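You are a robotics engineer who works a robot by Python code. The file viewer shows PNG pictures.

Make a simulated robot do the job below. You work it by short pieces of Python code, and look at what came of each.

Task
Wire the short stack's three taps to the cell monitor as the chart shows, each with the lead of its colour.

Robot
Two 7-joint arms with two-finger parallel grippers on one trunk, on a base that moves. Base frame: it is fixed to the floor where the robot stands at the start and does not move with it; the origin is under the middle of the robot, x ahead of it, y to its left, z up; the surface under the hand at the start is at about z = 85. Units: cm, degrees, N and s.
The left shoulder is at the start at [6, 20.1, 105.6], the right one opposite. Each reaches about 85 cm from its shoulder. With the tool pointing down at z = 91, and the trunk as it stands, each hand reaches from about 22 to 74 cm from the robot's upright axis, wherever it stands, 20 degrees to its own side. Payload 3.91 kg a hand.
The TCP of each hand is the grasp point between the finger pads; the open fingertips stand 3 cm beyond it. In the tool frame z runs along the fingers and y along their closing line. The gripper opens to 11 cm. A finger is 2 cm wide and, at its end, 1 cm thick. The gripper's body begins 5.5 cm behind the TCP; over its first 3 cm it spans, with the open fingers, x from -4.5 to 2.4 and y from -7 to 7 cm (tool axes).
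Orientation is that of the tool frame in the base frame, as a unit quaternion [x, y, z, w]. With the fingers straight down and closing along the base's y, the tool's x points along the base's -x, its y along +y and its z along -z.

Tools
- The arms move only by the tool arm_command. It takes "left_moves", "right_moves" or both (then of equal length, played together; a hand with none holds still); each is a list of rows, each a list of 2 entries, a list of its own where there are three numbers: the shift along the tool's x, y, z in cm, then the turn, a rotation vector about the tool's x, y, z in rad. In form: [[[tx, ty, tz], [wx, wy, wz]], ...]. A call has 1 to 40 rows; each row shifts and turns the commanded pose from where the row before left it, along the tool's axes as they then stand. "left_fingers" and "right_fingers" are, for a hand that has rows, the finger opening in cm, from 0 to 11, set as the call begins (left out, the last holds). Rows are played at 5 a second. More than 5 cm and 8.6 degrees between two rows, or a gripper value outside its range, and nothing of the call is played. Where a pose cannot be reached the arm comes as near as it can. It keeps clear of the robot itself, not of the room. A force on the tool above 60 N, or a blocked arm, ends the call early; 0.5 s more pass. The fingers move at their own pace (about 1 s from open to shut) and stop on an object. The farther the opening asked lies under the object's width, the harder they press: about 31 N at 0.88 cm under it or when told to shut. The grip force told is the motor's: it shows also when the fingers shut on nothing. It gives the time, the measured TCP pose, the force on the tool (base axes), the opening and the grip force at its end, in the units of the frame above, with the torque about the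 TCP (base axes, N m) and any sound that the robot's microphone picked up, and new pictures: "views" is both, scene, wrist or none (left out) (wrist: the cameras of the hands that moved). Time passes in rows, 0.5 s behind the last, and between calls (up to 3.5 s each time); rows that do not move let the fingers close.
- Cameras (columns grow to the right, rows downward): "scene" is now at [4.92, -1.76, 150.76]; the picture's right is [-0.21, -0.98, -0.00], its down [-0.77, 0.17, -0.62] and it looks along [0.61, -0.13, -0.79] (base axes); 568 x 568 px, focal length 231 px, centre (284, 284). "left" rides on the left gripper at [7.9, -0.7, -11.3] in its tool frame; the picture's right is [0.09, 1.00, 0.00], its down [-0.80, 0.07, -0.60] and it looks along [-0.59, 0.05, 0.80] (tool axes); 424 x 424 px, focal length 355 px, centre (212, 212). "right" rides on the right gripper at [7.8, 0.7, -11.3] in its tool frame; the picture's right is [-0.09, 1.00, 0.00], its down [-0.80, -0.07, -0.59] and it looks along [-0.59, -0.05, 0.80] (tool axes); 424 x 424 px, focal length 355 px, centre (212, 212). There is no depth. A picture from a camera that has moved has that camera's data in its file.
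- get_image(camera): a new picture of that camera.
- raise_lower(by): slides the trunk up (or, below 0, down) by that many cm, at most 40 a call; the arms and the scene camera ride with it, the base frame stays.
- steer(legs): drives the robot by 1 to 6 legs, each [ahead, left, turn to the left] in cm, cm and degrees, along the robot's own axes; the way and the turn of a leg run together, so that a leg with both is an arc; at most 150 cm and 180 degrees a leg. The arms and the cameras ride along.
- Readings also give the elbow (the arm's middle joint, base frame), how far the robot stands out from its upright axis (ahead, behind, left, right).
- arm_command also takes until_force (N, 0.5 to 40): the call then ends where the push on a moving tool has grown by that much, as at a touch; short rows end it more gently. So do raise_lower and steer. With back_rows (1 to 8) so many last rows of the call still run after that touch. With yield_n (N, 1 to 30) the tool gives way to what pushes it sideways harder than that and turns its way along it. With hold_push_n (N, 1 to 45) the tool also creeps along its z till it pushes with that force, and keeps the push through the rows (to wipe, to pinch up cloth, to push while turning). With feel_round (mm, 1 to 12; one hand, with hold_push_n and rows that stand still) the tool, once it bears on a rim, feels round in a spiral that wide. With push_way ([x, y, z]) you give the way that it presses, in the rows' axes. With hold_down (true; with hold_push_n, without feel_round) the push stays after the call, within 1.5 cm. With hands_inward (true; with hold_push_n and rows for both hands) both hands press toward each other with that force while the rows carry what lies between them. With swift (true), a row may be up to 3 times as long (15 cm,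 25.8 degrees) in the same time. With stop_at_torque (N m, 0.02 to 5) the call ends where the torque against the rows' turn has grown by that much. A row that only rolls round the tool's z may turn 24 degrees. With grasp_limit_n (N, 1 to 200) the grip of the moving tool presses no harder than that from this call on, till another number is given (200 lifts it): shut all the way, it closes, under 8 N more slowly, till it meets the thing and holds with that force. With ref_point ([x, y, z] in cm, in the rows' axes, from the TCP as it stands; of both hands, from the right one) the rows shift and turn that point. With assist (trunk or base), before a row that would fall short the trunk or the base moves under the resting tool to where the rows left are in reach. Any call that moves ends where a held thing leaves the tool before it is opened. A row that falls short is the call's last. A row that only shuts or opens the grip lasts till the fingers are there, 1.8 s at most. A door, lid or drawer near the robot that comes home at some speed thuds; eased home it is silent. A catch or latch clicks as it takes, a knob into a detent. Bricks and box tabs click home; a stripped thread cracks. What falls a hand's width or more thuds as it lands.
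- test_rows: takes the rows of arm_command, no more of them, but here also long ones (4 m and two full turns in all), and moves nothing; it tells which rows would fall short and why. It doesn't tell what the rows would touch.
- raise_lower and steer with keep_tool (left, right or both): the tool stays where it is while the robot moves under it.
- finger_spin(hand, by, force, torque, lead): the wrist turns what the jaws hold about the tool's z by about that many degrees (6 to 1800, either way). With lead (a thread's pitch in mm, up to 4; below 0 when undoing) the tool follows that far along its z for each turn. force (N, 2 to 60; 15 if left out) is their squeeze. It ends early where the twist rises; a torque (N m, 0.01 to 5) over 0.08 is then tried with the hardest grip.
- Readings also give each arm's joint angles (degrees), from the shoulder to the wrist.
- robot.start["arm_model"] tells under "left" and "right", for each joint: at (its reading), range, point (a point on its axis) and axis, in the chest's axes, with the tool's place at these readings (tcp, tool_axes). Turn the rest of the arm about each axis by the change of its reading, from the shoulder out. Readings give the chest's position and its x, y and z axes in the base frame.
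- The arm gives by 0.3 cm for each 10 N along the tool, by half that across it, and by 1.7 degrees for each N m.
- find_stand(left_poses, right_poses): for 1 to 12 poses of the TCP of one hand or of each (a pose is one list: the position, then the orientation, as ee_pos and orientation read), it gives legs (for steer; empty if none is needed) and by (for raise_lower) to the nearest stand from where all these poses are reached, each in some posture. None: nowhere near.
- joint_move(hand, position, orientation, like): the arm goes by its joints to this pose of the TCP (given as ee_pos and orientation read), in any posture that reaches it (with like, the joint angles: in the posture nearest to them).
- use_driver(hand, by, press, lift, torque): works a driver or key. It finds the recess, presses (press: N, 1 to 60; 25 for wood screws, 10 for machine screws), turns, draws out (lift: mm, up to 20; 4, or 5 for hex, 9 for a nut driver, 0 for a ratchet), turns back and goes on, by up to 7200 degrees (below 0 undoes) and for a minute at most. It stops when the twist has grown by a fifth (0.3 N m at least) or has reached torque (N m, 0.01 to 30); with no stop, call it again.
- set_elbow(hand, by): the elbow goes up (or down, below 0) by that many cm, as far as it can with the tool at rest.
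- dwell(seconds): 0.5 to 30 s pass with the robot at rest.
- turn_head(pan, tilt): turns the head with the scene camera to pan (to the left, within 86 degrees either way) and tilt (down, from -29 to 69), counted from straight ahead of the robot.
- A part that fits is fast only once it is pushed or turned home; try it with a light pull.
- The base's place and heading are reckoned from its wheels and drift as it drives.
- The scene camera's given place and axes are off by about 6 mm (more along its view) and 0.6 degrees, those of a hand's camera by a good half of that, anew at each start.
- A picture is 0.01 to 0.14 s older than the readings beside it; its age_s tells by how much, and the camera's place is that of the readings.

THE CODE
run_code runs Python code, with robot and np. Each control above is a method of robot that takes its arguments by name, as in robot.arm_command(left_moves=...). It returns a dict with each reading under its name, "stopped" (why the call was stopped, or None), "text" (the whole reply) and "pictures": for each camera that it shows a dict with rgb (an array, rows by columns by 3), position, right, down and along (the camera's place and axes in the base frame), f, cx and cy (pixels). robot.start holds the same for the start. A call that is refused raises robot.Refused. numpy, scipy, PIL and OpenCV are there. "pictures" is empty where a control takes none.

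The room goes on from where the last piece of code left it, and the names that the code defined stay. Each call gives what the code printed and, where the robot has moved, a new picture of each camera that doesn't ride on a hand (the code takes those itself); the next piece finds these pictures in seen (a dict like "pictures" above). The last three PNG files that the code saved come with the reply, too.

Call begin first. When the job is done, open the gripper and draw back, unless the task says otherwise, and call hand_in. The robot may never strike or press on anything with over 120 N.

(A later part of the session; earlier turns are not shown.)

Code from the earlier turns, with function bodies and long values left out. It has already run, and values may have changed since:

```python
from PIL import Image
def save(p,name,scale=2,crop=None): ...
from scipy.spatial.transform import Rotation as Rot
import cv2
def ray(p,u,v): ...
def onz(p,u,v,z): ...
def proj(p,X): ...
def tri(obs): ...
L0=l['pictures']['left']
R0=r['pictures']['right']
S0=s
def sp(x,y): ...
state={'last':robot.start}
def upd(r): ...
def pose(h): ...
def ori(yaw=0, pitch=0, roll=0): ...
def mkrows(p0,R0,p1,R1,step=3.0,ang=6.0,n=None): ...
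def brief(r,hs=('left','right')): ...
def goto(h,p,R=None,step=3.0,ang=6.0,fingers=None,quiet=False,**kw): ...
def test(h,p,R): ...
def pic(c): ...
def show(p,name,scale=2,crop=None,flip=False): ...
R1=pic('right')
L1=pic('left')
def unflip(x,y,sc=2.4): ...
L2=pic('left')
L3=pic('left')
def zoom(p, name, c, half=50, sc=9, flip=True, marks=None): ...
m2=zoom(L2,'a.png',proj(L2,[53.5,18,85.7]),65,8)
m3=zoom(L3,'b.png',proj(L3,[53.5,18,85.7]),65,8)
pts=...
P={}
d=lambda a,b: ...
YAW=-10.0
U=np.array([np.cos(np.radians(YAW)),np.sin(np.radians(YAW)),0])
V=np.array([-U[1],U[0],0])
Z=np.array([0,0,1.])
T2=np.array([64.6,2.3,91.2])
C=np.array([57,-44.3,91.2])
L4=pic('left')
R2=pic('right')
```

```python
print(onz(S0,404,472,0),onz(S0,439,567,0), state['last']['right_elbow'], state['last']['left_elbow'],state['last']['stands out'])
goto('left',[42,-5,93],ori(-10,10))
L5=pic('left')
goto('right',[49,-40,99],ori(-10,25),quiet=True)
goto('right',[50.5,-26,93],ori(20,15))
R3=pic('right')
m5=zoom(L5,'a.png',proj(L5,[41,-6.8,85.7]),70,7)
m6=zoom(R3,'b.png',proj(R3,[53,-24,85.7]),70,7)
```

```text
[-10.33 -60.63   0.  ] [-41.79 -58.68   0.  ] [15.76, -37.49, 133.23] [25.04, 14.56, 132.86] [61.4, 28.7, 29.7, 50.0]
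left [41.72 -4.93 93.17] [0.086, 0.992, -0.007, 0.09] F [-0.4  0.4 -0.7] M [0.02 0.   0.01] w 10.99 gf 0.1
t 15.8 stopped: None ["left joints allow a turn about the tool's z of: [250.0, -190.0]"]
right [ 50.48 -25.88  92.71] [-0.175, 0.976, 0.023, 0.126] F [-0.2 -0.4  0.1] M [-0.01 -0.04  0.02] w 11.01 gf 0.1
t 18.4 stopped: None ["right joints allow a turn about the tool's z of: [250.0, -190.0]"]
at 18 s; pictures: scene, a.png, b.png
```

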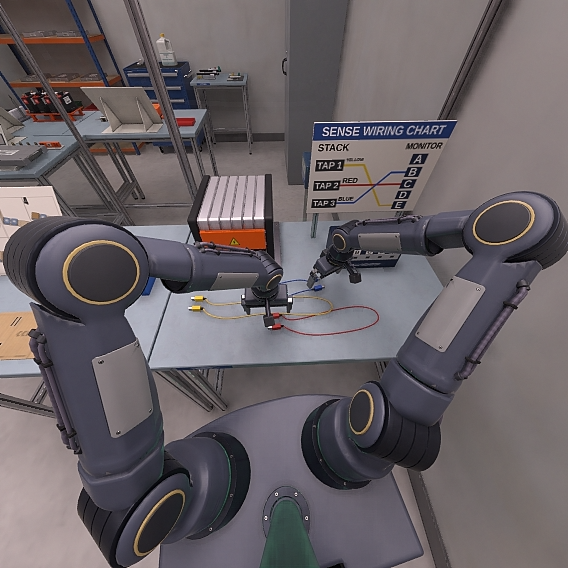

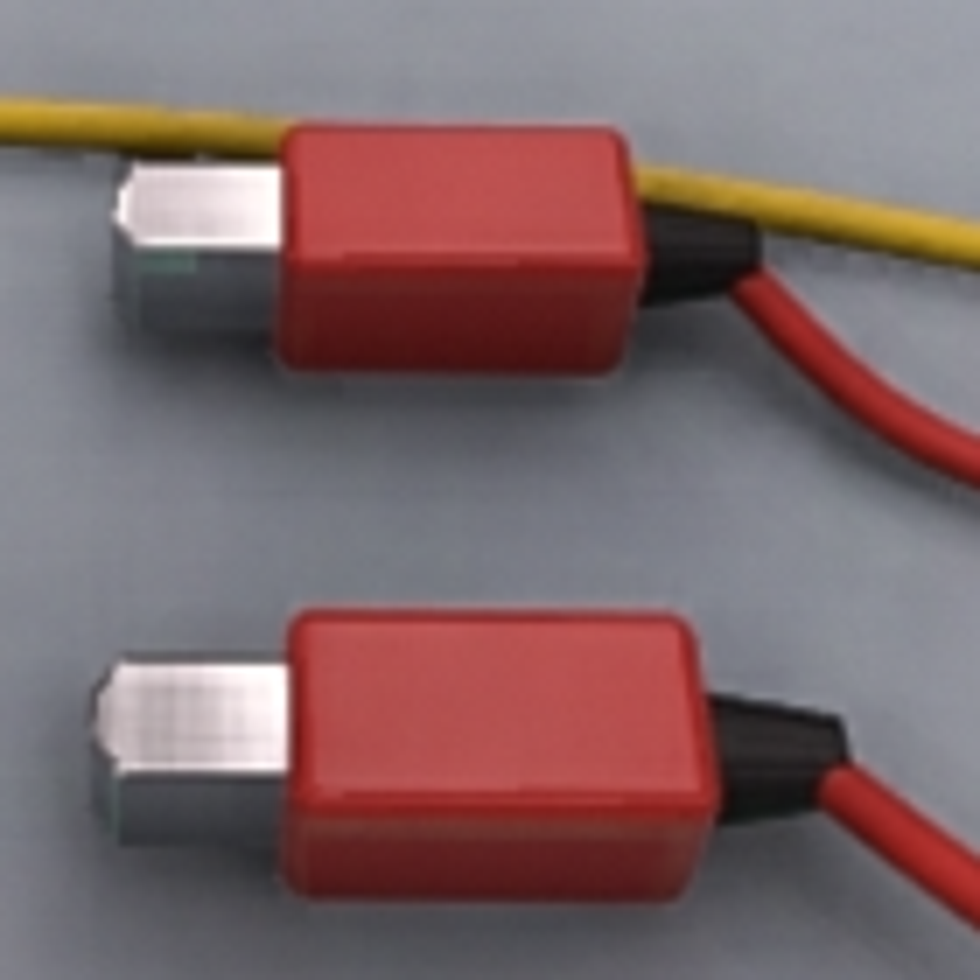

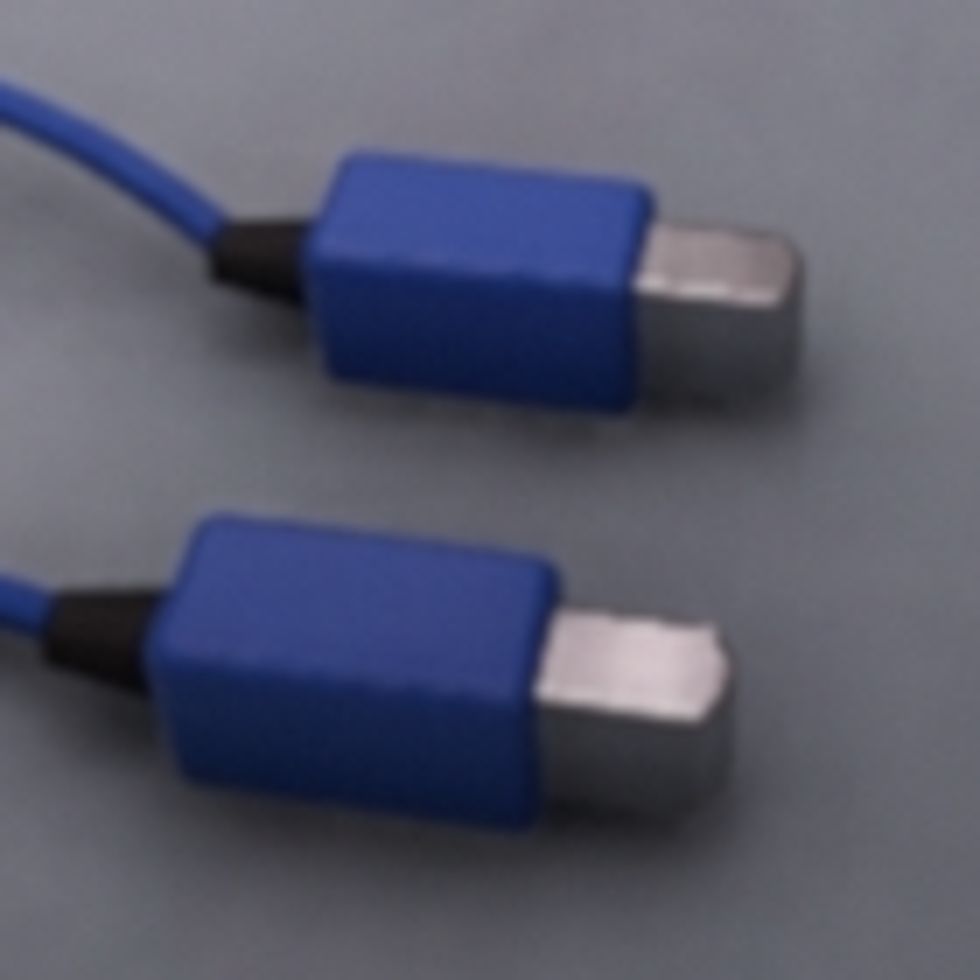

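```python
def snap(h):
    r=upd(robot.arm_command(**{h+'_moves':[[[0,0,0],[0,0,0]]]*2}))
    p=pic(h); p=dict(p); p['tcp']=np.array(r[h+'_ee_pos']); p['R']=Rot.from_quat(r[h+'_orientation']); p['hand']=h
    return p
goto('right',[48,-34,99],ori(0,20),quiet=True)
goto('left',[50,2,99],ori(-10,25),quiet=True)
RV=[];LV=[]
for (yaw,pit,d,dz,dv) in [(-10,35,8,4,0),(-35,25,9,6,3),(15,25,9,6,-1),(-10,5,10,6,0),(-10,45,12,5,2)]:
    r=goto('right',C-U*d+Z*dz+V*dv,ori(yaw,pit),quiet=True); print(r['stopped'],r['right_elbow'],r['stands out']); RV.append(snap('right'))
for (yaw,pit,d,dz,dv) in [(-10,35,8,4,0),(-35,25,10,6,3),(15,25,10,6,-3),(-10,5,11,6,0),(-10,45,12,5,2)]:
    r=goto('left',T2-U*d+Z*dz+V*dv,ori(yaw,pit),quiet=True); print(r['stopped']); LV.append(snap('left'))
def sheet(ps,name,cols=3,sc=1.0):
    ims=[cv2.resize(np.asarray(p['rgb']).astype(np.uint8)[::-1,::-1],None,fx=sc,fy=sc,interpolation=cv2.INTER_CUBIC) for p in ps]
    while len(ims)%cols: ims.append(np.zeros_like(ims[0]))
    Image.fromarray(np.vstack([np.hstack(ims[i:i+cols]) for i in range(0,len(ims),cols)])).save(name)
sheet(RV,'r.png');sheet(LV,'l.png')
```

```text
None [13.88, -38.18, 133.15] [53.3, 28.7, 29.6, 49.9]
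None [16.62, -34.2, 134.8] [54.2, 28.7, 29.6, 46.4]
None [13.0, -40.4, 132.02] [53.3, 28.7, 29.6, 51.4]
None [17.36, -38.18, 131.6] [53.3, 28.7, 29.6, 49.7]
None [12.98, -33.71, 135.97] [53.3, 28.7, 29.6, 47.3]
None
None
None
None
None
at 43 s; pictures: scene, r.png, l.png
```

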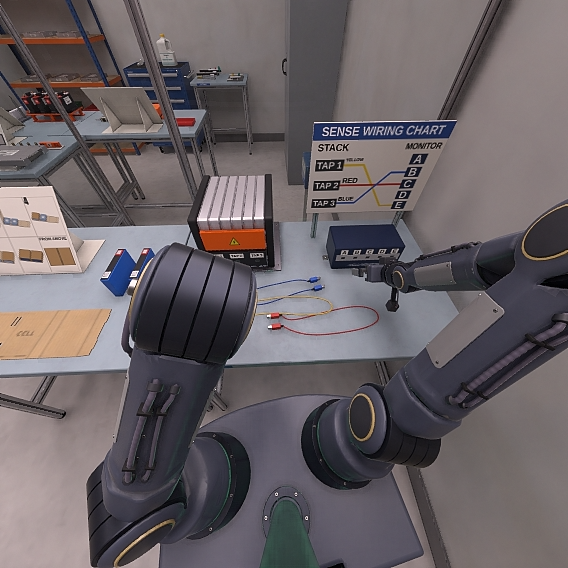

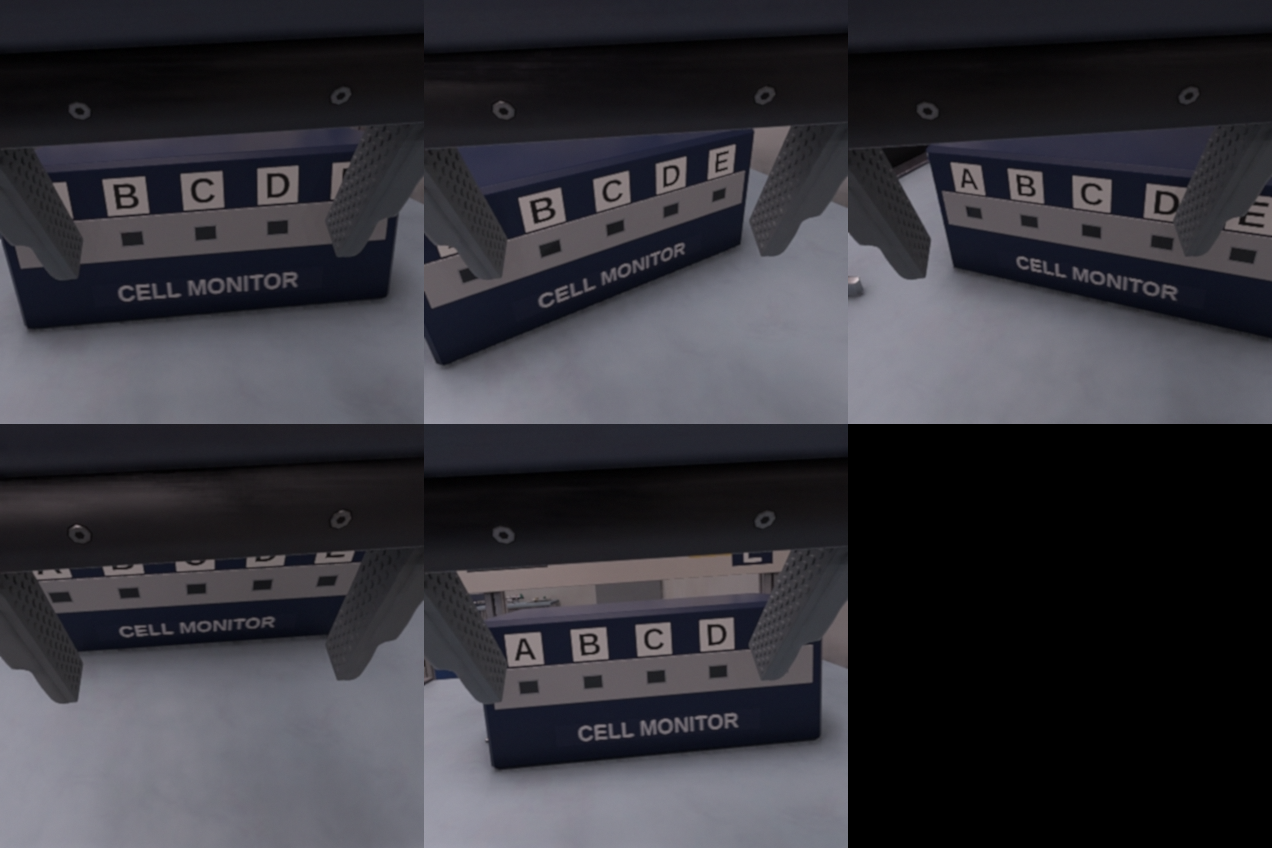

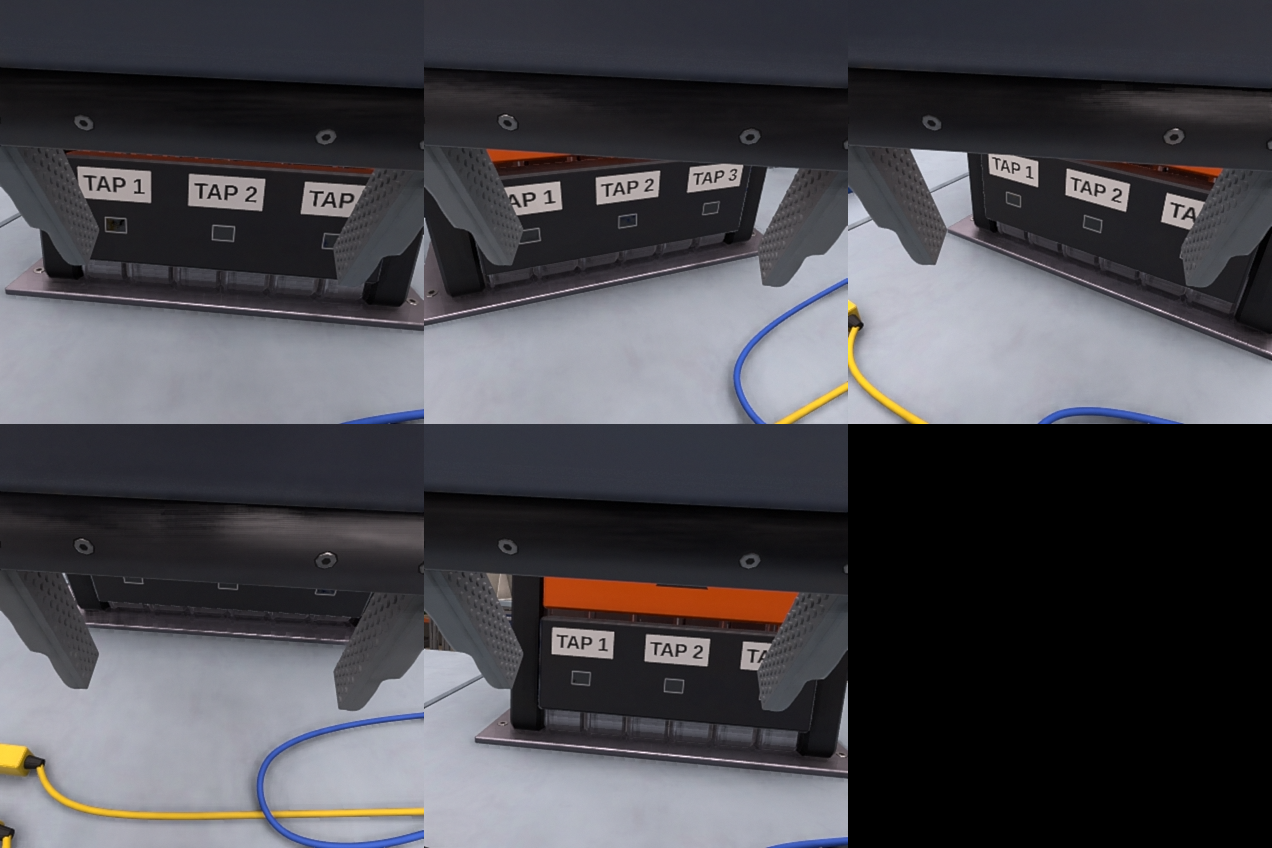

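```python
from scipy.optimize import least_squares
from scipy import ndimage as ndi
def projN(p,X):
    d=np.asarray(X,float)-np.array(p['position']); a=d@np.array(p['along'])
    return np.stack([p['cx']+p['f']*(d@np.array(p['right']))/a,p['cy']+p['f']*(d@np.array(p['down']))/a],-1)
def rect(p,c,e1,e2,half=2.0,res=0.025):
    g=np.arange(-half,half+1e-6,res); a,b=np.meshgrid(g,g)
    X=c+a[...,None]*e1+b[...,None]*e2; uv=projN(p,X).astype(np.float32)-0.5
    return cv2.remap(np.asarray(p['rgb']).astype(np.uint8),uv[...,0],uv[...,1],cv2.INTER_CUBIC),g
def findsock(p,c,kind):
    im,g=rect(p,c,-V,-Z,1.9); gr=im.astype(np.float32).mean(2)
    t=np.arange(-0.9,0.9+1e-6,0.025); a,b=np.meshgrid(t,t[6:-6])
    if kind=='mon': T=1.0-((abs(a)<0.65)&(abs(b)<0.45))
    else: T=1.0*(((abs(a)<0.71)&(abs(b)<0.52))&~((abs(a)<0.62)&(abs(b)<0.43)))
    T=ndi.gaussian_filter(T.astype(np.float32),1.5)
    m=cv2.matchTemplate(gr,T,cv2.TM_CCOEFF_NORMED); j,i=np.unravel_index(m.argmax(),m.shape)
    X=c-V*g[i+T.shape[1]//2]-Z*g[j+T.shape[0]//2]
    return projN(p,X),m.max(),im
SK={'A':np.array([58.5,-35.26,91.3]),'B':np.array([57.7,-39.77,91.3]),'C':np.array([56.9,-44.3,91.25]),'D':np.array([56.1,-48.8,91.25]),'E':np.array([55.3,-53.3,91.25]),
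    'T1':T2+7*V,'T2':T2.copy(),'T3':T2-7*V}
def getobs(ps,names,thr=0.8):
    obs=[]
    for k,p in enumerate(ps):
        for n in names:
            uv=projN(p,SK[n])
            if not(10<uv[0]<414 and 10<uv[1]<300): continue
            uv,sc,im=findsock(p,SK[n],'tap' if n[0]=='T' else 'mon')
            print(k,n,round(float(sc),2),end='; ')
            if sc>thr: obs.append((p,n,uv))
    print(); return obs
obsR=getobs([R0,R1,R2]+RV,'ABCDE',0.9); obsL=getobs([L0,L1,L4]+LV,['T1','T2','T3'],0.75)
def corr(p,x):
    M=np.array([p['right'],p['down'],p['along']]).T
    M2=M@Rot.from_rotvec(x[3:6]).as_matrix()
    q=dict(p); q['position']=np.array(p['position'])+M@x[:3]; q['right'],q['down'],q['along']=M2.T
    return q
def BA(sets):
    names=sorted({n for o in sets for _,n,_ in o})
    def res(x):
        out=[]
        for k,o in enumerate(sets):
            c=x[6*k:6*k+6]
            for p,n,uv in o:
                i=6*len(sets)+3*names.index(n); out+=list((projN(corr(p,c),x[i:i+3])-uv)/0.4)
            out+=list(c[:3]/0.25)+list(c[3:]/0.005)
        return np.array(out)
    x0=np.concatenate([np.zeros(6*len(sets))]+[SK[n] for n in names])
    s=least_squares(res,x0,loss='soft_l1'); sd=np.sqrt(np.diag(np.linalg.inv(s.jac.T@s.jac)))
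    print('rms',np.sqrt(np.mean(s.fun**2))*0.4)
    for k in range(len(sets)): print('cam',s.x[6*k:6*k+3],np.degrees(s.x[6*k+3:6*k+6]),'sd',sd[6*k:6*k+3],np.degrees(sd[6*k+3:6*k+6]))
    out={}
    for j,n in enumerate(names):
        i=6*len(sets)+3*j; out[n]=s.x[i:i+3]; print(n,s.x[i:i+3],sd[i:i+3],'uv',round(out[n]@U,2),round(out[n]@V,2))
    return [s.x[6*k:6*k+6] for k in range(len(sets))],out
cs,pts_=BA([obsR,obsL])
```

```text
0 A 0.93; 0 B 0.93; 0 C 0.93; 0 D 0.93; 0 E 0.68; 1 A 0.98; 1 B 0.98; 1 C 0.98; 1 D 0.98; 1 E 0.98; 2 A 0.44; 2 B 0.99; 2 C 0.99; 2 D 0.99; 2 E 0.34; 3 A 0.44; 3 B 0.99; 3 C 0.99; 3 D 0.99; 3 E 0.38; 4 A 0.69; 4 B 0.99; 4 C 0.99; 4 D 0.98; 4 E 0.98; 5 A 0.98; 5 B 0.98; 5 C 0.99; 5 D 0.99; 5 E 0.99; 6 A 0.98; 6 B 0.99; 6 C 0.98; 6 D 0.98; 6 E 0.98; 7 A 0.99; 7 B 0.99; 7 C 0.99; 7 D 0.99; 7 E 0.52; 
0 T1 0.24; 0 T2 0.69; 0 T3 0.72; 1 T1 0.87; 1 T2 0.87; 1 T3 0.86; 2 T1 0.7; 2 T2 0.9; 2 T3 0.5; 3 T1 0.92; 3 T2 0.91; 3 T3 0.55; 4 T1 0.73; 4 T2 0.9; 4 T3 0.88; 5 T1 0.88; 5 T2 0.89; 5 T3 0.24; 6 T1 0.61; 6 T2 0.63; 6 T3 0.62; 7 T1 0.91; 7 T2 0.91; 7 T3 0.3; 
rms 0.7517682604290994
cam [-0.17 -0.29  0.34] [0.33 0.01 0.08] sd [0.06 0.1  0.06] [0.09 0.07 0.1 ]
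cam [ 0.13 -0.42 -0.07] [-0.66 -0.46 -0.51] sd [0.14 0.37 0.21] [0.25 0.3  0.58]
A [ 57.99 -35.37  91.09] [0.07 0.07 0.1 ] uv 63.25 -24.76
B [ 57.02 -39.87  91.25] [0.07 0.05 0.1 ] uv 63.07 -29.36
C [ 56.24 -44.29  91.24] [0.07 0.05 0.1 ] uv 63.07 -33.85
D [ 55.45 -48.72  91.24] [0.07 0.06 0.1 ] uv 63.07 -38.35
E [ 54.67 -53.16  91.21] [0.07 0.07 0.11] uv 63.07 -42.86
T1 [65.69  8.99 91.25] [0.15 0.11 0.31] uv 63.13 20.26
T2 [64.45  2.14 91.29] [0.09 0.12 0.35] uv 63.1 13.3
T3 [63.13 -4.68 91.45] [0.17 0.14 0.36] uv 62.98 6.35
at 43 s; pictures: none, as the robot has not moved
```

```python
for k,o in enumerate([obsR,obsL]):
    last=None
    for p,n,uv in o:
        if p is not last: print(); last=p
        print(n,projN(corr(p,cs[k]),pts_[n])-uv,end=' ')
print()
for p in RV+LV:
    M=np.array([p['right'],p['down'],p['along']]).T
    print(p['R'].inv().apply(p['position']-p['tcp']),np.round(p['R'].inv().apply(M.T),3).ravel().tolist(),p['f'],p['age_s'])
print(state['last']['text'])
```

```text
A [0.74 0.11] B [ 0.   -0.23] C [ 0.03 -0.24] D [-0.03 -0.28] 
A [ 0.57 -0.45] B [-0.22  0.06] C [-0.11  0.01] D [-0.18  0.16] E [-0.09 -0.02] 
B [ 0.06 -0.33] C [-0.12 -0.37] D [-0.14 -0.52] 
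B [ 0.2 -0.6] C [ 0.72 -0.68] D [ 0.61 -0.81] 
B [ 0.56 -0.05] C [0.52 0.05] D [0.59 0.03] E [0.35 0.02] 
A [-0.04 -0.12] B [0.29 0.49] C [0.32 0.35] D [0.53 0.45] E [0.23 0.02] 
A [-0.02  0.08] B [-0.9   0.09] C [-1.26  0.11] D [-1.78  0.06] E [-1.99 -0.07] 
A [-0.85  0.28] B [-1.65  1.65] C [-1.71  1.26] D [-1.62  1.1 ] 
T1 [-0.18  0.37] T2 [-0.05  0.07] T3 [-0.03  0.35] 
T2 [-1.32  1.93] 
T1 [ 3.12 -0.27] T2 [ 2.59 -0.76] 
T2 [0.44 0.02] T3 [-0.02 -0.27] 
T1 [-0.15 -0.23] T2 [ 0.17 -0.11] 
T1 [-0.22  0.26] T2 [-0.67 -0.05] 
[  7.92   0.52 -11.26] [-0.088, 0.996, -0.001, -0.801, -0.071, -0.594, -0.592, -0.052, 0.804] 354.7 0.024
[  7.8    0.67 -11.2 ] [-0.088, 0.996, -0.0, -0.801, -0.071, -0.595, -0.592, -0.052, 0.804] 354.7 0.018
[  8.05   0.57 -11.22] [-0.088, 0.996, -0.001, -0.801, -0.071, -0.594, -0.592, -0.051, 0.805] 354.7 0.044
[  7.75   0.6  -11.14] [-0.087, 0.996, 0.001, -0.802, -0.07, -0.593, -0.591, -0.053, 0.805] 354.7 0.038
[  7.97   0.79 -11.05] [-0.086, 0.996, -0.001, -0.802, -0.07, -0.593, -0.591, -0.05, 0.805] 354.7 0.032
[  7.65  -0.74 -11.42] [0.087, 0.996, -0.001, -0.802, 0.07, -0.594, -0.591, 0.053, 0.805] 354.7 0.024
[  7.87  -0.52 -11.37] [0.091, 0.996, -0.001, -0.8, 0.072, -0.596, -0.593, 0.055, 0.803] 354.7 0.018
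[  7.83  -0.6  -11.43] [0.089, 0.996, 0.001, -0.8, 0.072, -0.596, -0.594, 0.053, 0.803] 354.7 0.044
[  7.82  -0.45 -11.35] [0.088, 0.996, -0.003, -0.801, 0.069, -0.595, -0.592, 0.055, 0.804] 354.7 0.038
[  7.69  -0.52 -11.37] [0.089, 0.996, -0.003, -0.802, 0.071, -0.593, -0.59, 0.055, 0.805] 354.7 0.04
clock: 43.0
left_ee_pos: [53.2, 6.45, 96.17]
left_orientation: [0.079, 0.921, -0.035, 0.381]
left_contact_force: [0.1, 0.6, -0.4]
left_mean force: [0.11, -0.15, -0.18]
left_moment: [0.0, 0.02, 0.0]
left_grip_width: 10.99
left_grip_force: 0.0
left_joint angles: [-65.3, 53.3, -60.7, 115.0, -61.3, -16.6, 81.8]
left_elbow: [17.21, 3.93, 132.99]
right_ee_pos: [45.48, -40.24, 96.2]
right_orientation: [0.081, 0.92, -0.032, 0.382]
right_contact_force: [0.2, 0.9, 0.3]
right_mean force: [0.08, 0.22, 0.44]
right_moment: [0.02, 0.01, -0.01]
right_grip_width: 11.01
right_grip_force: 0.0
right_joint angles: [18.7, 12.5, -13.2, 123.2, -36.5, -8.9, 10.2]
right_elbow: [12.92, -33.9, 135.96]
left joints allow a turn about the tool's z of: [210.0, -240.0]
trunk travel left (down, up): [-50.0, 9.0]
robot x, y, heading: [0.06, -0.07, 0.2]
stands out: [57.0, 28.7, 29.3, 47.3]
chest position: [0.25, -0.11, 105.59]
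chest axes: [[1.0, 0.0, -0.0015], [0.0, 1.0, 0.0011], [0.0015, -0.0011, 1.0]]
head pan, tilt: [-12.2, 51.7]
at 43 s; pictures: none, as the robot has not moved
```

```python
CAL={'right':cs[0].copy(),'left':cs[1]*0.5}
for n,v in dict(A=-24.85,B=-29.35,C=-33.85,D=-38.35,E=-42.85,T1=20.27,T2=13.3,T3=6.33).items(): SK[n]=63.08*U+v*V+91.25*Z
cmd={h:pose(h) for h in ('left','right')}
def blend(h,p,R,g):
    pm,Rm=pose(h)
    cmd[h]=(p+g*(pm-p),R*Rot.from_rotvec(g*(R.inv()*Rm).as_rotvec()))
def play(h,rows,fingers=None,quiet=False,g=0.25,**kw):
    p,R=cmd[h]
    a={h+'_moves':rows}
    if fingers is not None: a[h+'_fingers']=fingers
    r=upd(robot.arm_command(**a,**kw))
    for t,w in rows: p=p+R.apply(t); R=R*Rot.from_rotvec(w)
    pm,Rm=pose(h)
    if r['stopped'] or 'hold_push_n' in kw or np.linalg.norm(pm-p)>0.8:
        if not r['stopped'] and 'hold_push_n' not in kw: print('OFF by',pm-p)
        cmd[h]=(pm,Rm)
    else: blend(h,p,R,g)
    if not quiet or r['stopped']: brief(r,(h,))
    return r
def path(h,wps,step=3.0,ang=6.0,**kw):
    p,R=cmd[h]; rows=[]
    for w in wps:
        p1,R1=w if isinstance(w,tuple) else (w,R)
        rows+=mkrows(p,R,p1,R1,step,ang); p,R=np.array(p1,float),R1
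    while rows:
        r=play(h,rows[:40],**kw); rows=rows[40:]
        if r['stopped']: break
    return r
def goto(h,p,R=None,**kw): return path(h,[(np.array(p,float),cmd[h][1] if R is None else R)],**kw)
def rel(h,d,**kw): return goto(h,cmd[h][0]+np.array(d,float),**kw)
def still(h,n=3,**kw): return play(h,[[[0,0,0],[0,0,0]]]*n,**kw)
def look(h):
    p=corr(pic(h),CAL[h]); p['tcp'],p['R']=pose(h); p['hand']=h; p['cmd']=cmd[h]; return p
def test(h,wps):
    p,R=cmd[h]; rows=[]
    for p1,R1 in wps:
        rows+=mkrows(p,R,p1,R1,10,20); p,R=np.array(p1,float),R1
    print(robot.test_rows(**{h+'_moves':rows})['text'])
test('left',[([42,25,108],ori(-10,10))])
test('right',[([42,-25,102],ori(20,10)),([39,-7,96],ori(80,0)),([39,-7,88],ori(80,0)),([39,-8,88],ori(80,35)),([52,17,92],ori(80,35)),([55,16,88],ori(80,35))])
```

```text
every row is in reach
right hand would fall short: row 12, 13, 14 (row 12: the arm would meet the other arm; short by 1.9 cm and 0.0 degrees; the last pose is in reach with the trunk moved by -10.0 cm; with assist the robot looks for a place from which the rows are in reach)
at 43 s; pictures: scene
```

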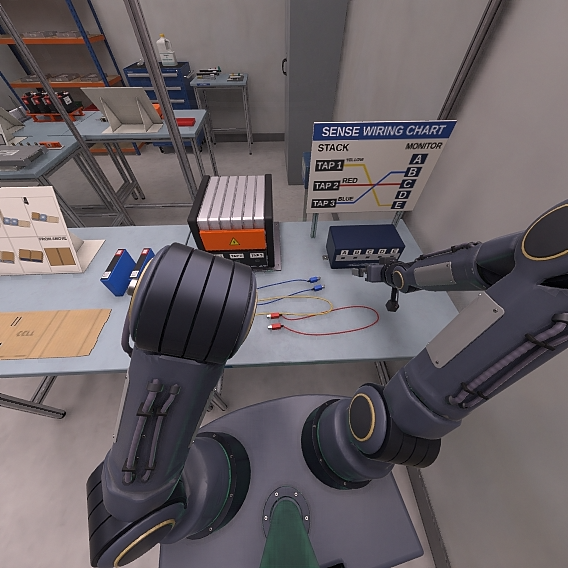

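```python
path('left',[(np.array([45,15,103.]),ori(-30,20)),(np.array([42,18,96.]),ori(-100,25))])
path('right',[(np.array([42,-25,102.]),ori(20,10)),(np.array([40,-8,93.]),ori(80,0))])
Ra=look('right');La=look('left')
show(Ra,'r.png',2.4,flip=True);show(La,'l.png',2.4,flip=True)
```

```text
left [41.98 18.03 96.03] [0.747, 0.629, -0.164, 0.138] F [ 0.   0.5 -0.5] M [-0.06 -0.03 -0.02] w 10.99 gf 0.1
t 47.1 stopped: None ["left joints allow a turn about the tool's z of: [230.0, -150.0]"]
right [40.1  -7.89 92.89] [-0.643, 0.766, 0.002, 0.0] F [ 0.5 -0.3  0.7] M [ 0.    0.05 -0.01] w 11.01 gf 0.0
t 52.0 stopped: None ["right joints allow a turn about the tool's z of: [280.0, -170.0]"]
at 52 s; pictures: scene, r.png, l.png
```

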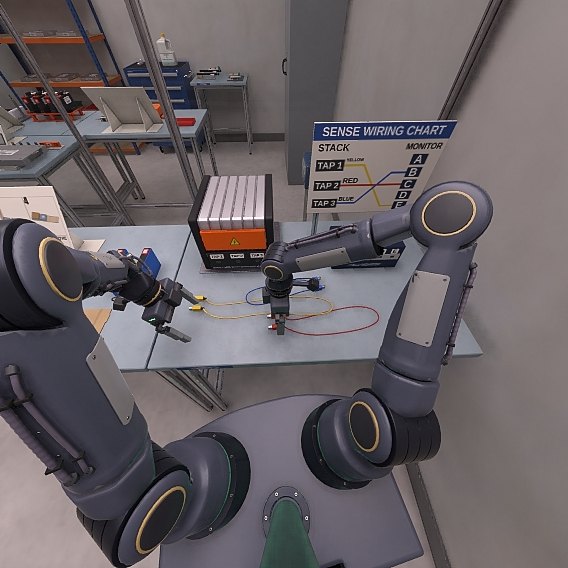

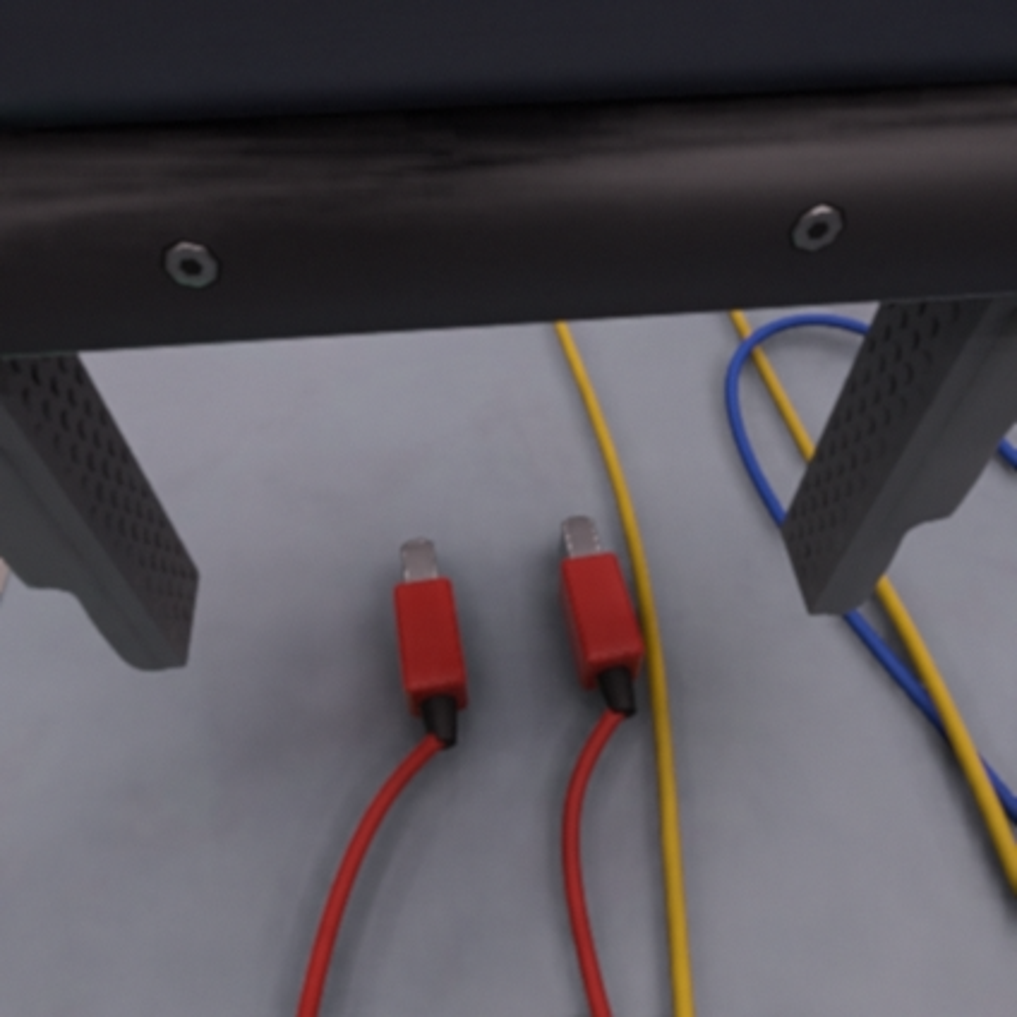

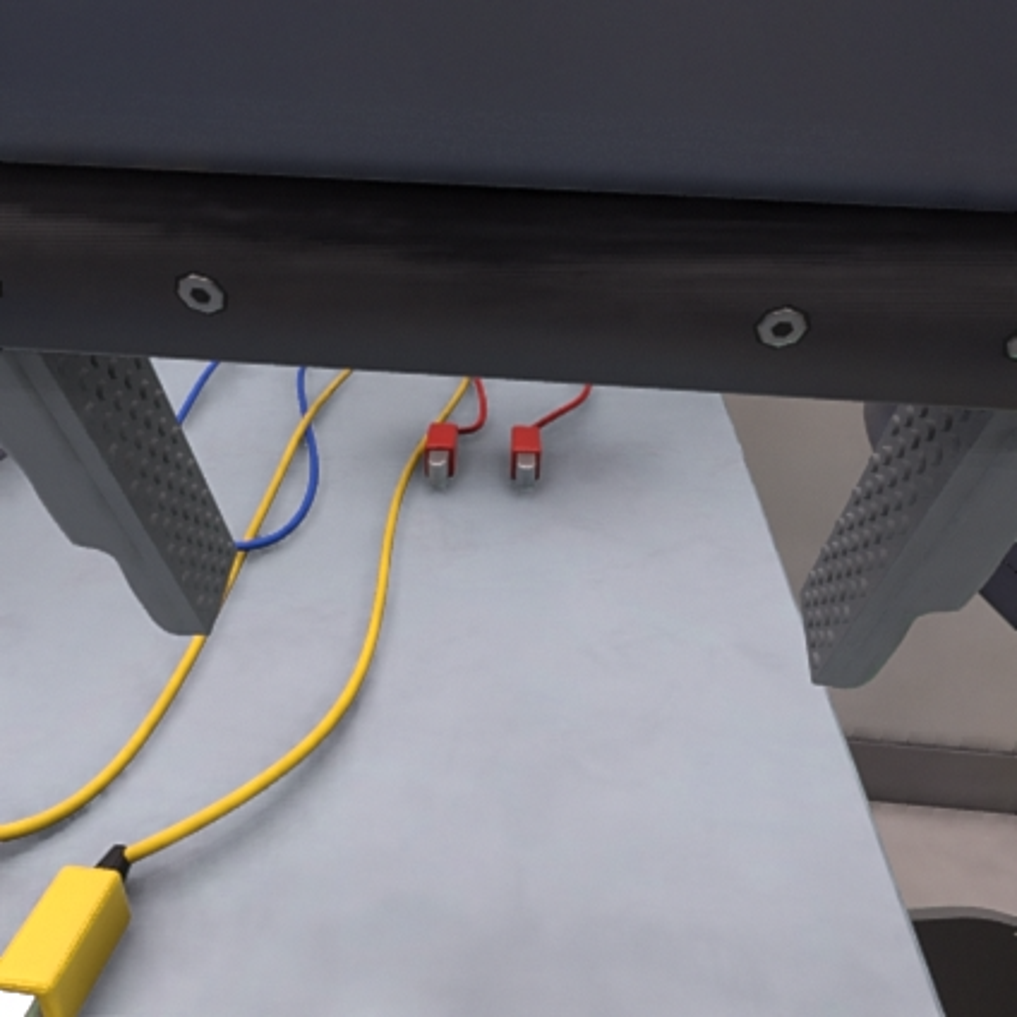

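```python
import itertools
def chroma(p,col):
    a=np.asarray(p['rgb']).astype(np.float32); r,g,b=a[...,0],a[...,1],a[...,2]; s=r+g+b+30
    if col=='r': return (r-np.maximum(g,b))/s*(1-np.clip((g-b)/s*8-0.6,0,1))/0.24
    if col=='y': return (np.minimum(r,g)-b)/s/0.26
    if col=='b': return (b-np.maximum(r,g))/s/0.22
def contour(p,col,c,rad=2.2,thr=0.5):
    uv=projN(p,c); sc=p['f']/((np.array(c)-p['position'])@p['along'])
    k=4; m=cv2.resize(chroma(p,col),None,fx=k,fy=k,interpolation=cv2.INTER_CUBIC)>thr
    yy,xx=np.mgrid[:m.shape[0],:m.shape[1]]
    m&=((xx/k-uv[0])**2+(yy/k-uv[1])**2)<(rad*sc)**2
    d=int(0.6*sc*k)|1
    m=cv2.morphologyEx(m.astype(np.uint8),cv2.MORPH_CLOSE,np.ones((5,5),np.uint8))
    o=cv2.morphologyEx(m,cv2.MORPH_OPEN,cv2.getStructuringElement(cv2.MORPH_ELLIPSE,(d,d)))
    m=m&cv2.dilate(o,np.ones((9,9),np.uint8))
    cs_,_=cv2.findContours(m,cv2.RETR_EXTERNAL,cv2.CHAIN_APPROX_NONE)
    cc=max(cs_,key=cv2.contourArea); h=cv2.convexHull(cc)[:,0].astype(float)
    cc=cc[:,0].astype(float)
    keep=np.array([abs(cv2.pointPolygonTest(h.astype(np.float32),tuple(q),True))<3 for q in cc])
    return (cc[keep][::3]+0.5)/k
SG=np.array(list(itertools.product([-1,1],repeat=3)),float)
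def sdist(p,c,R,dims,pts,rr=0.12):
    X=c+R.apply(SG*(np.array(dims)/2-rr)); uv=projN(p,X)
    sc=p['f']/((c-p['position'])@p['along'])
    h=uv[cv2.convexHull(uv.astype(np.float32),returnPoints=False)[:,0]]
    a=h;b=np.roll(h,-1,0);e=b-a
    t=np.clip(((pts[:,None]-a)*e).sum(-1)/(e*e).sum(-1),0,1)
    dd=np.linalg.norm(pts[:,None]-a-t[...,None]*e,axis=-1).min(1)
    cr=(e[:,0]*(pts[:,None,1]-a[:,1])-e[:,1]*(pts[:,None,0]-a[:,0]))
    ins=(cr>=0).all(1)|(cr<=0).all(1)
    return np.where(ins,-dd,dd)-rr*sc
RZ=lambda y:Rot.from_euler('z',y,degrees=True)
ZT=85.0
views=[(corr(L2,CAL['left']),'y',[51.2,18.1]),(corr(L3,CAL['left']),'y',[51.2,18.1]),(corr(L2,CAL['left']),'y',[55.2,17.4]),(corr(L3,CAL['left']),'y',[55.2,17.4]),(corr(L5,CAL['left']),'r',[39.1,-6.5]),(Ra,'r',[39.1,-6.5]),(Ra,'r',[43.1,-7.1]),(La,'r',[39.1,-6.5])]
cons=[contour(p,col,np.array([*c,85.8])) for p,col,c in views]
def res(x):
    return np.concatenate([sdist(p,np.array([x[3+3*i],x[4+3*i],85.8]),RZ(x[5+3*i]),x[:3],cons[i]) for i,(p,col,c) in enumerate(views)])
s_=least_squares(res,np.concatenate([[2.8,1.35,1.6]]+[[*c,80] for _,_,c in views]),loss='soft_l1',f_scale=0.5)
print(s_.x[:3],s_.x[3:].reshape(-1,3),np.sqrt(np.mean(s_.fun**2)))
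```

```text
[2.77 1.43 1.44] [[51.12 17.99 78.16]
 [51.16 18.03 78.62]
 [55.04 17.17 78.65]
 [55.07 17.19 79.02]
 [38.92 -6.47 85.08]
 [38.67 -6.35 84.61]
 [42.71 -6.74 84.3 ]
 [38.41 -7.38 82.76]] 0.5517565853238553
at 52 s; pictures: none, as the robot has not moved
```

```python
def boxlines(p,c,R,dims,off=(0,0,0)):
    X=c+R.apply(SG*np.array(dims)/2+np.array(off)); uv=projN(p,X)
    return [uv[[i,j]] for i in range(8) for j in range(i) if np.abs(SG[i]-SG[j]).sum()==2]
def crop_ov(p,c,marks,half=40,sc=6):
    zoom(p,'/tmp/t.png',projN(p,c),half,sc,marks=marks); return np.array(Image.open('/tmp/t.png'))
def tile(ims,name,cols=2):
    ims=list(ims)
    while len(ims)%cols: ims.append(np.zeros_like(ims[0]))
    Image.fromarray(np.vstack([np.hstack(ims[i:i+cols]) for i in range(0,len(ims),cols)])).save(name)
ims=[]
for i in [0,1,4,5]:
    p=views[i][0]; c=np.array([*s_.x[3+3*i:5+3*i],85.8]); R=RZ(s_.x[5+3*i])
    ims.append(crop_ov(p,c+R.apply([0.3,0,0]),boxlines(p,c,R,s_.x[:3])+boxlines(p,c,R,[1.2,0.8,1.15],[2.0,0,0])+list(cons[i][::4]),48,6))
tile(ims,'a.png')
zoom(La,'b.png',projN(La,[41,-6,85.8]),35,14)
```

```text
at 52 s; pictures: t.png, a.png, b.png
```

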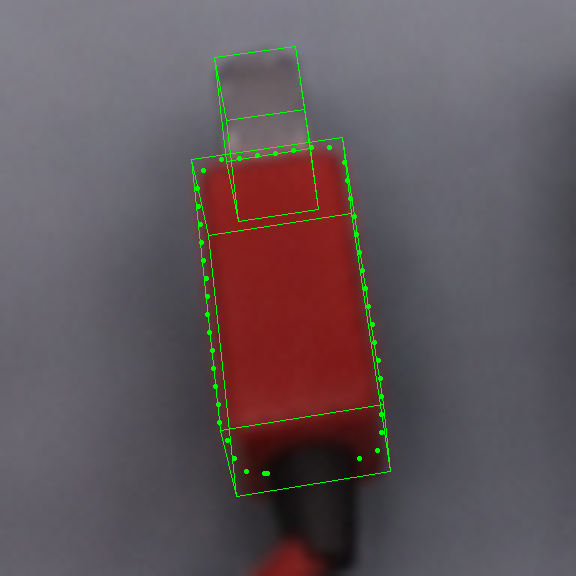

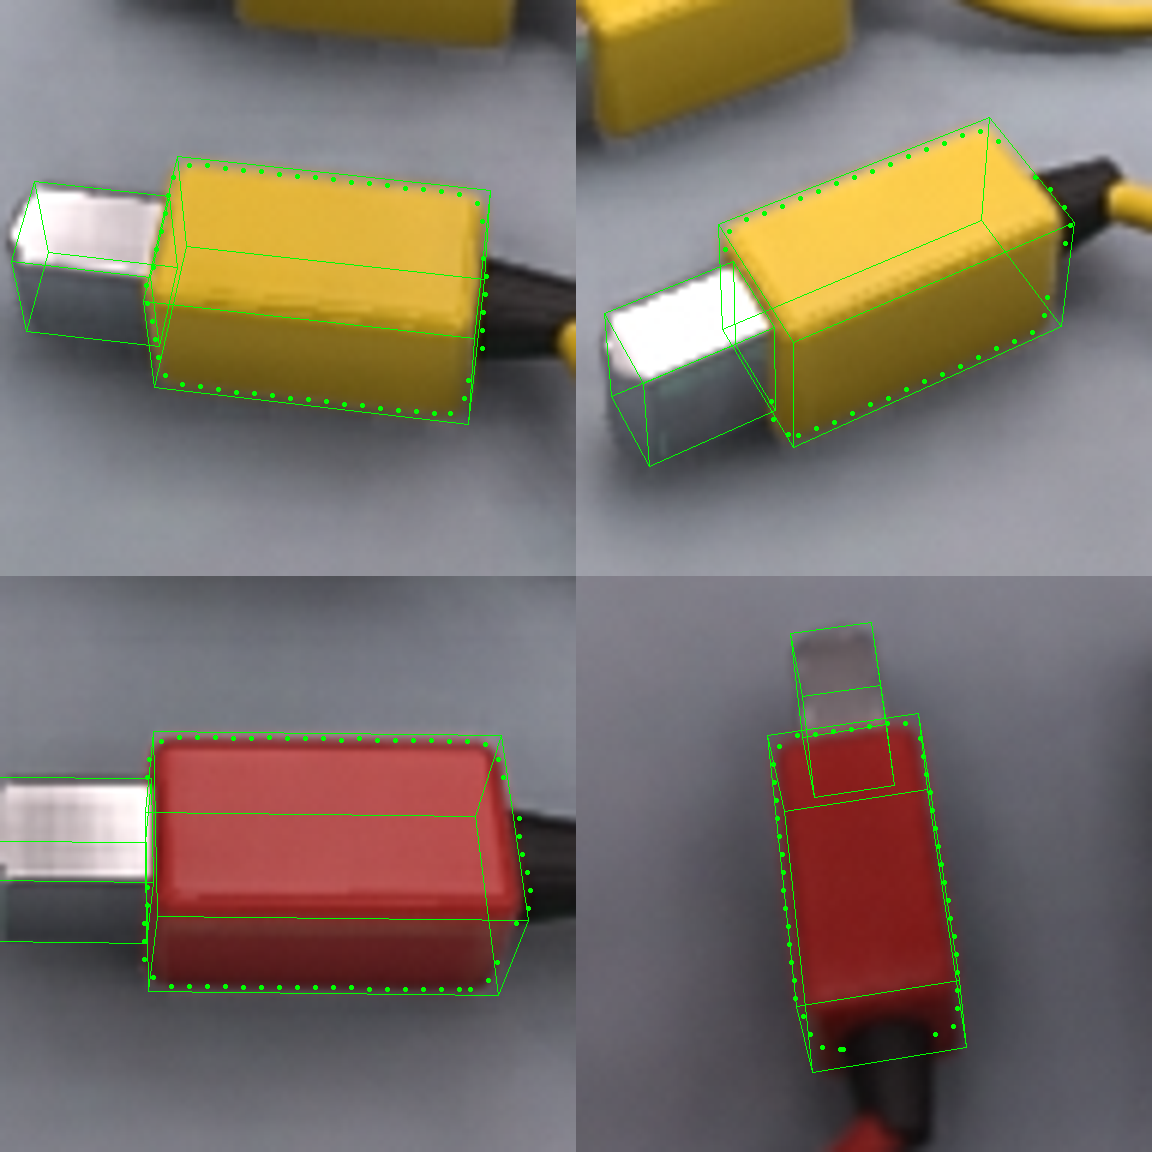

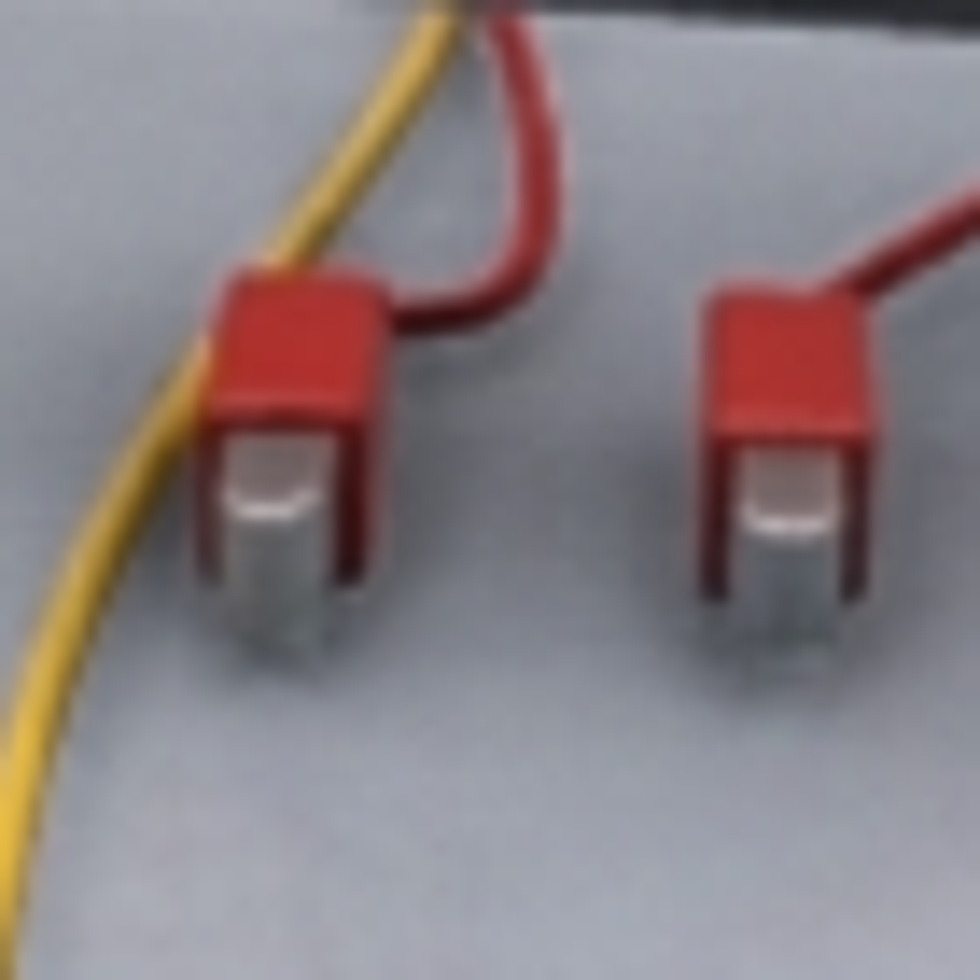

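```python
def zoom(p,name,c,half=50,sc=9,flip=True,marks=None):
    from PIL import ImageDraw
    u0,v0=int(round(c[0]-half)),int(round(c[1]-half))
    im=Image.fromarray(np.asarray(p['rgb']).astype(np.uint8)).crop((u0,v0,u0+2*half,v0+2*half)).resize((2*half*sc,2*half*sc),Image.BICUBIC)
    d=ImageDraw.Draw(im)
    for m in (marks or []):
        m=np.array(m,float)
        if m.ndim==1:
            x,y=(m[0]-u0)*sc,(m[1]-v0)*sc; d.ellipse([x-2,y-2,x+2,y+2],fill=(0,255,0))
        else: d.line([((a[0]-u0)*sc,(a[1]-v0)*sc) for a in m],fill=(0,255,0),width=1)
    if flip: im=im.rotate(180)
    if name is None: return np.array(im)
    im.save(name); N=2*half*sc
    return (lambda x,y:(u0+(N-x)/sc,v0+(N-y)/sc)) if flip else (lambda x,y:(u0+x/sc,v0+y/sc))
def crop_ov(p,c,marks=None,half=40,sc=6): return zoom(p,None,projN(p,c),half,sc,marks=marks)
goto('right',[39,0,92],ori(85,0),fingers=4)
goto('right',[39,0,89.2],quiet=True)
print(cmd['right'][0])
r=goto('right',[39,0,87],step=0.1,until_force=2.5)
print(r['text'])
r=still('right',4)
La=look('left');show(La,'l.png',2.4,flip=True)
Ra=look('right');show(Ra,'r.png',2.4,flip=True)
```

```text
right [39.01 -0.03 91.96] [-0.673, 0.739, -0.002, 0.0] F [-0.2 -0.5 -0.6] M [0.02 0.01 0.  ] w 4.05 gf 0.0
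t 53.5 stopped: None ["right joints allow a turn about the tool's z of: [270.0, -170.0]"]
[39.01 -0.01 89.22]
right [39.03 -0.01 87.91] [-0.673, 0.739, -0.002, 0.0] F [-0.5  1.3  0.8] M [ 0.03  0.04 -0.03] w 4.05 gf 0.2
t 57.4 stopped: stopped in row 14 (right hand): the force on the tool changed by as much as was asked; the commanded pose now lies on the row's line, as far along as the tool got ["right joints allow a turn about the tool's z of: [270.0, -170.0]", "stopped in row 14 (right hand): the force on the tool changed by as much as was asked; the commanded pose now lies on the row's line, as far along as the tool got"]
clock: 57.4
left_ee_pos: [42.03, 18.1, 96.01]
left_orientation: [0.746, 0.63, -0.163, 0.138]
left_contact_force: [-0.2, 0.5, 0.1]
left_moment: [-0.01, -0.03, 0.0]
left_grip_width: 10.99
left_grip_force: 0.1
left_joint angles: [-35.6, 33.3, -53.0, 106.7, -146.3, -61.8, 48.7]
left_elbow: [20.93, 19.74, 135.81]
right_ee_pos: [39.03, -0.01, 87.91]
right_orientation: [-0.673, 0.739, -0.002, 0.0]
right_contact_force: [-0.5, 1.3, 0.8]
right_moment: [0.03, 0.04, -0.03]
right_grip_width: 4.05
right_grip_force: 0.2
right_joint angles: [-5.7, 51.5, 33.9, 107.1, -55.9, 55.7, -9.3]
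right_elbow: [32.2, -24.88, 126.17]
right joints allow a turn about the tool's z of: [270.0, -170.0]
trunk travel left (down, up): [-50.0, 9.0]
robot x, y, heading: [0.06, -0.07, 0.2]
stands out: [49.6, 28.7, 32.6, 31.9]
chest position: [0.13, -0.04, 105.47]
chest axes: [[1.0, 0.0, -0.002], [0.0, 1.0, -0.0003], [0.002, 0.0003, 1.0]]
head pan, tilt: [-12.2, 51.7]
stopped in row 14 (right hand): the force on the tool changed by as much as was asked; the commanded pose now lies on the row's line, as far along as the tool got
right [39.03 -0.02 87.91] [-0.673, 0.739, -0.001, 0.0] F [-0.6  1.1  2.5] M [ 0.03  0.05 -0.03] w 4.05 gf 0.2
t 58.2 stopped: None ["right joints allow a turn about the tool's z of: [270.0, -170.0]"]
at 58 s; pictures: scene, l.png, r.png
```

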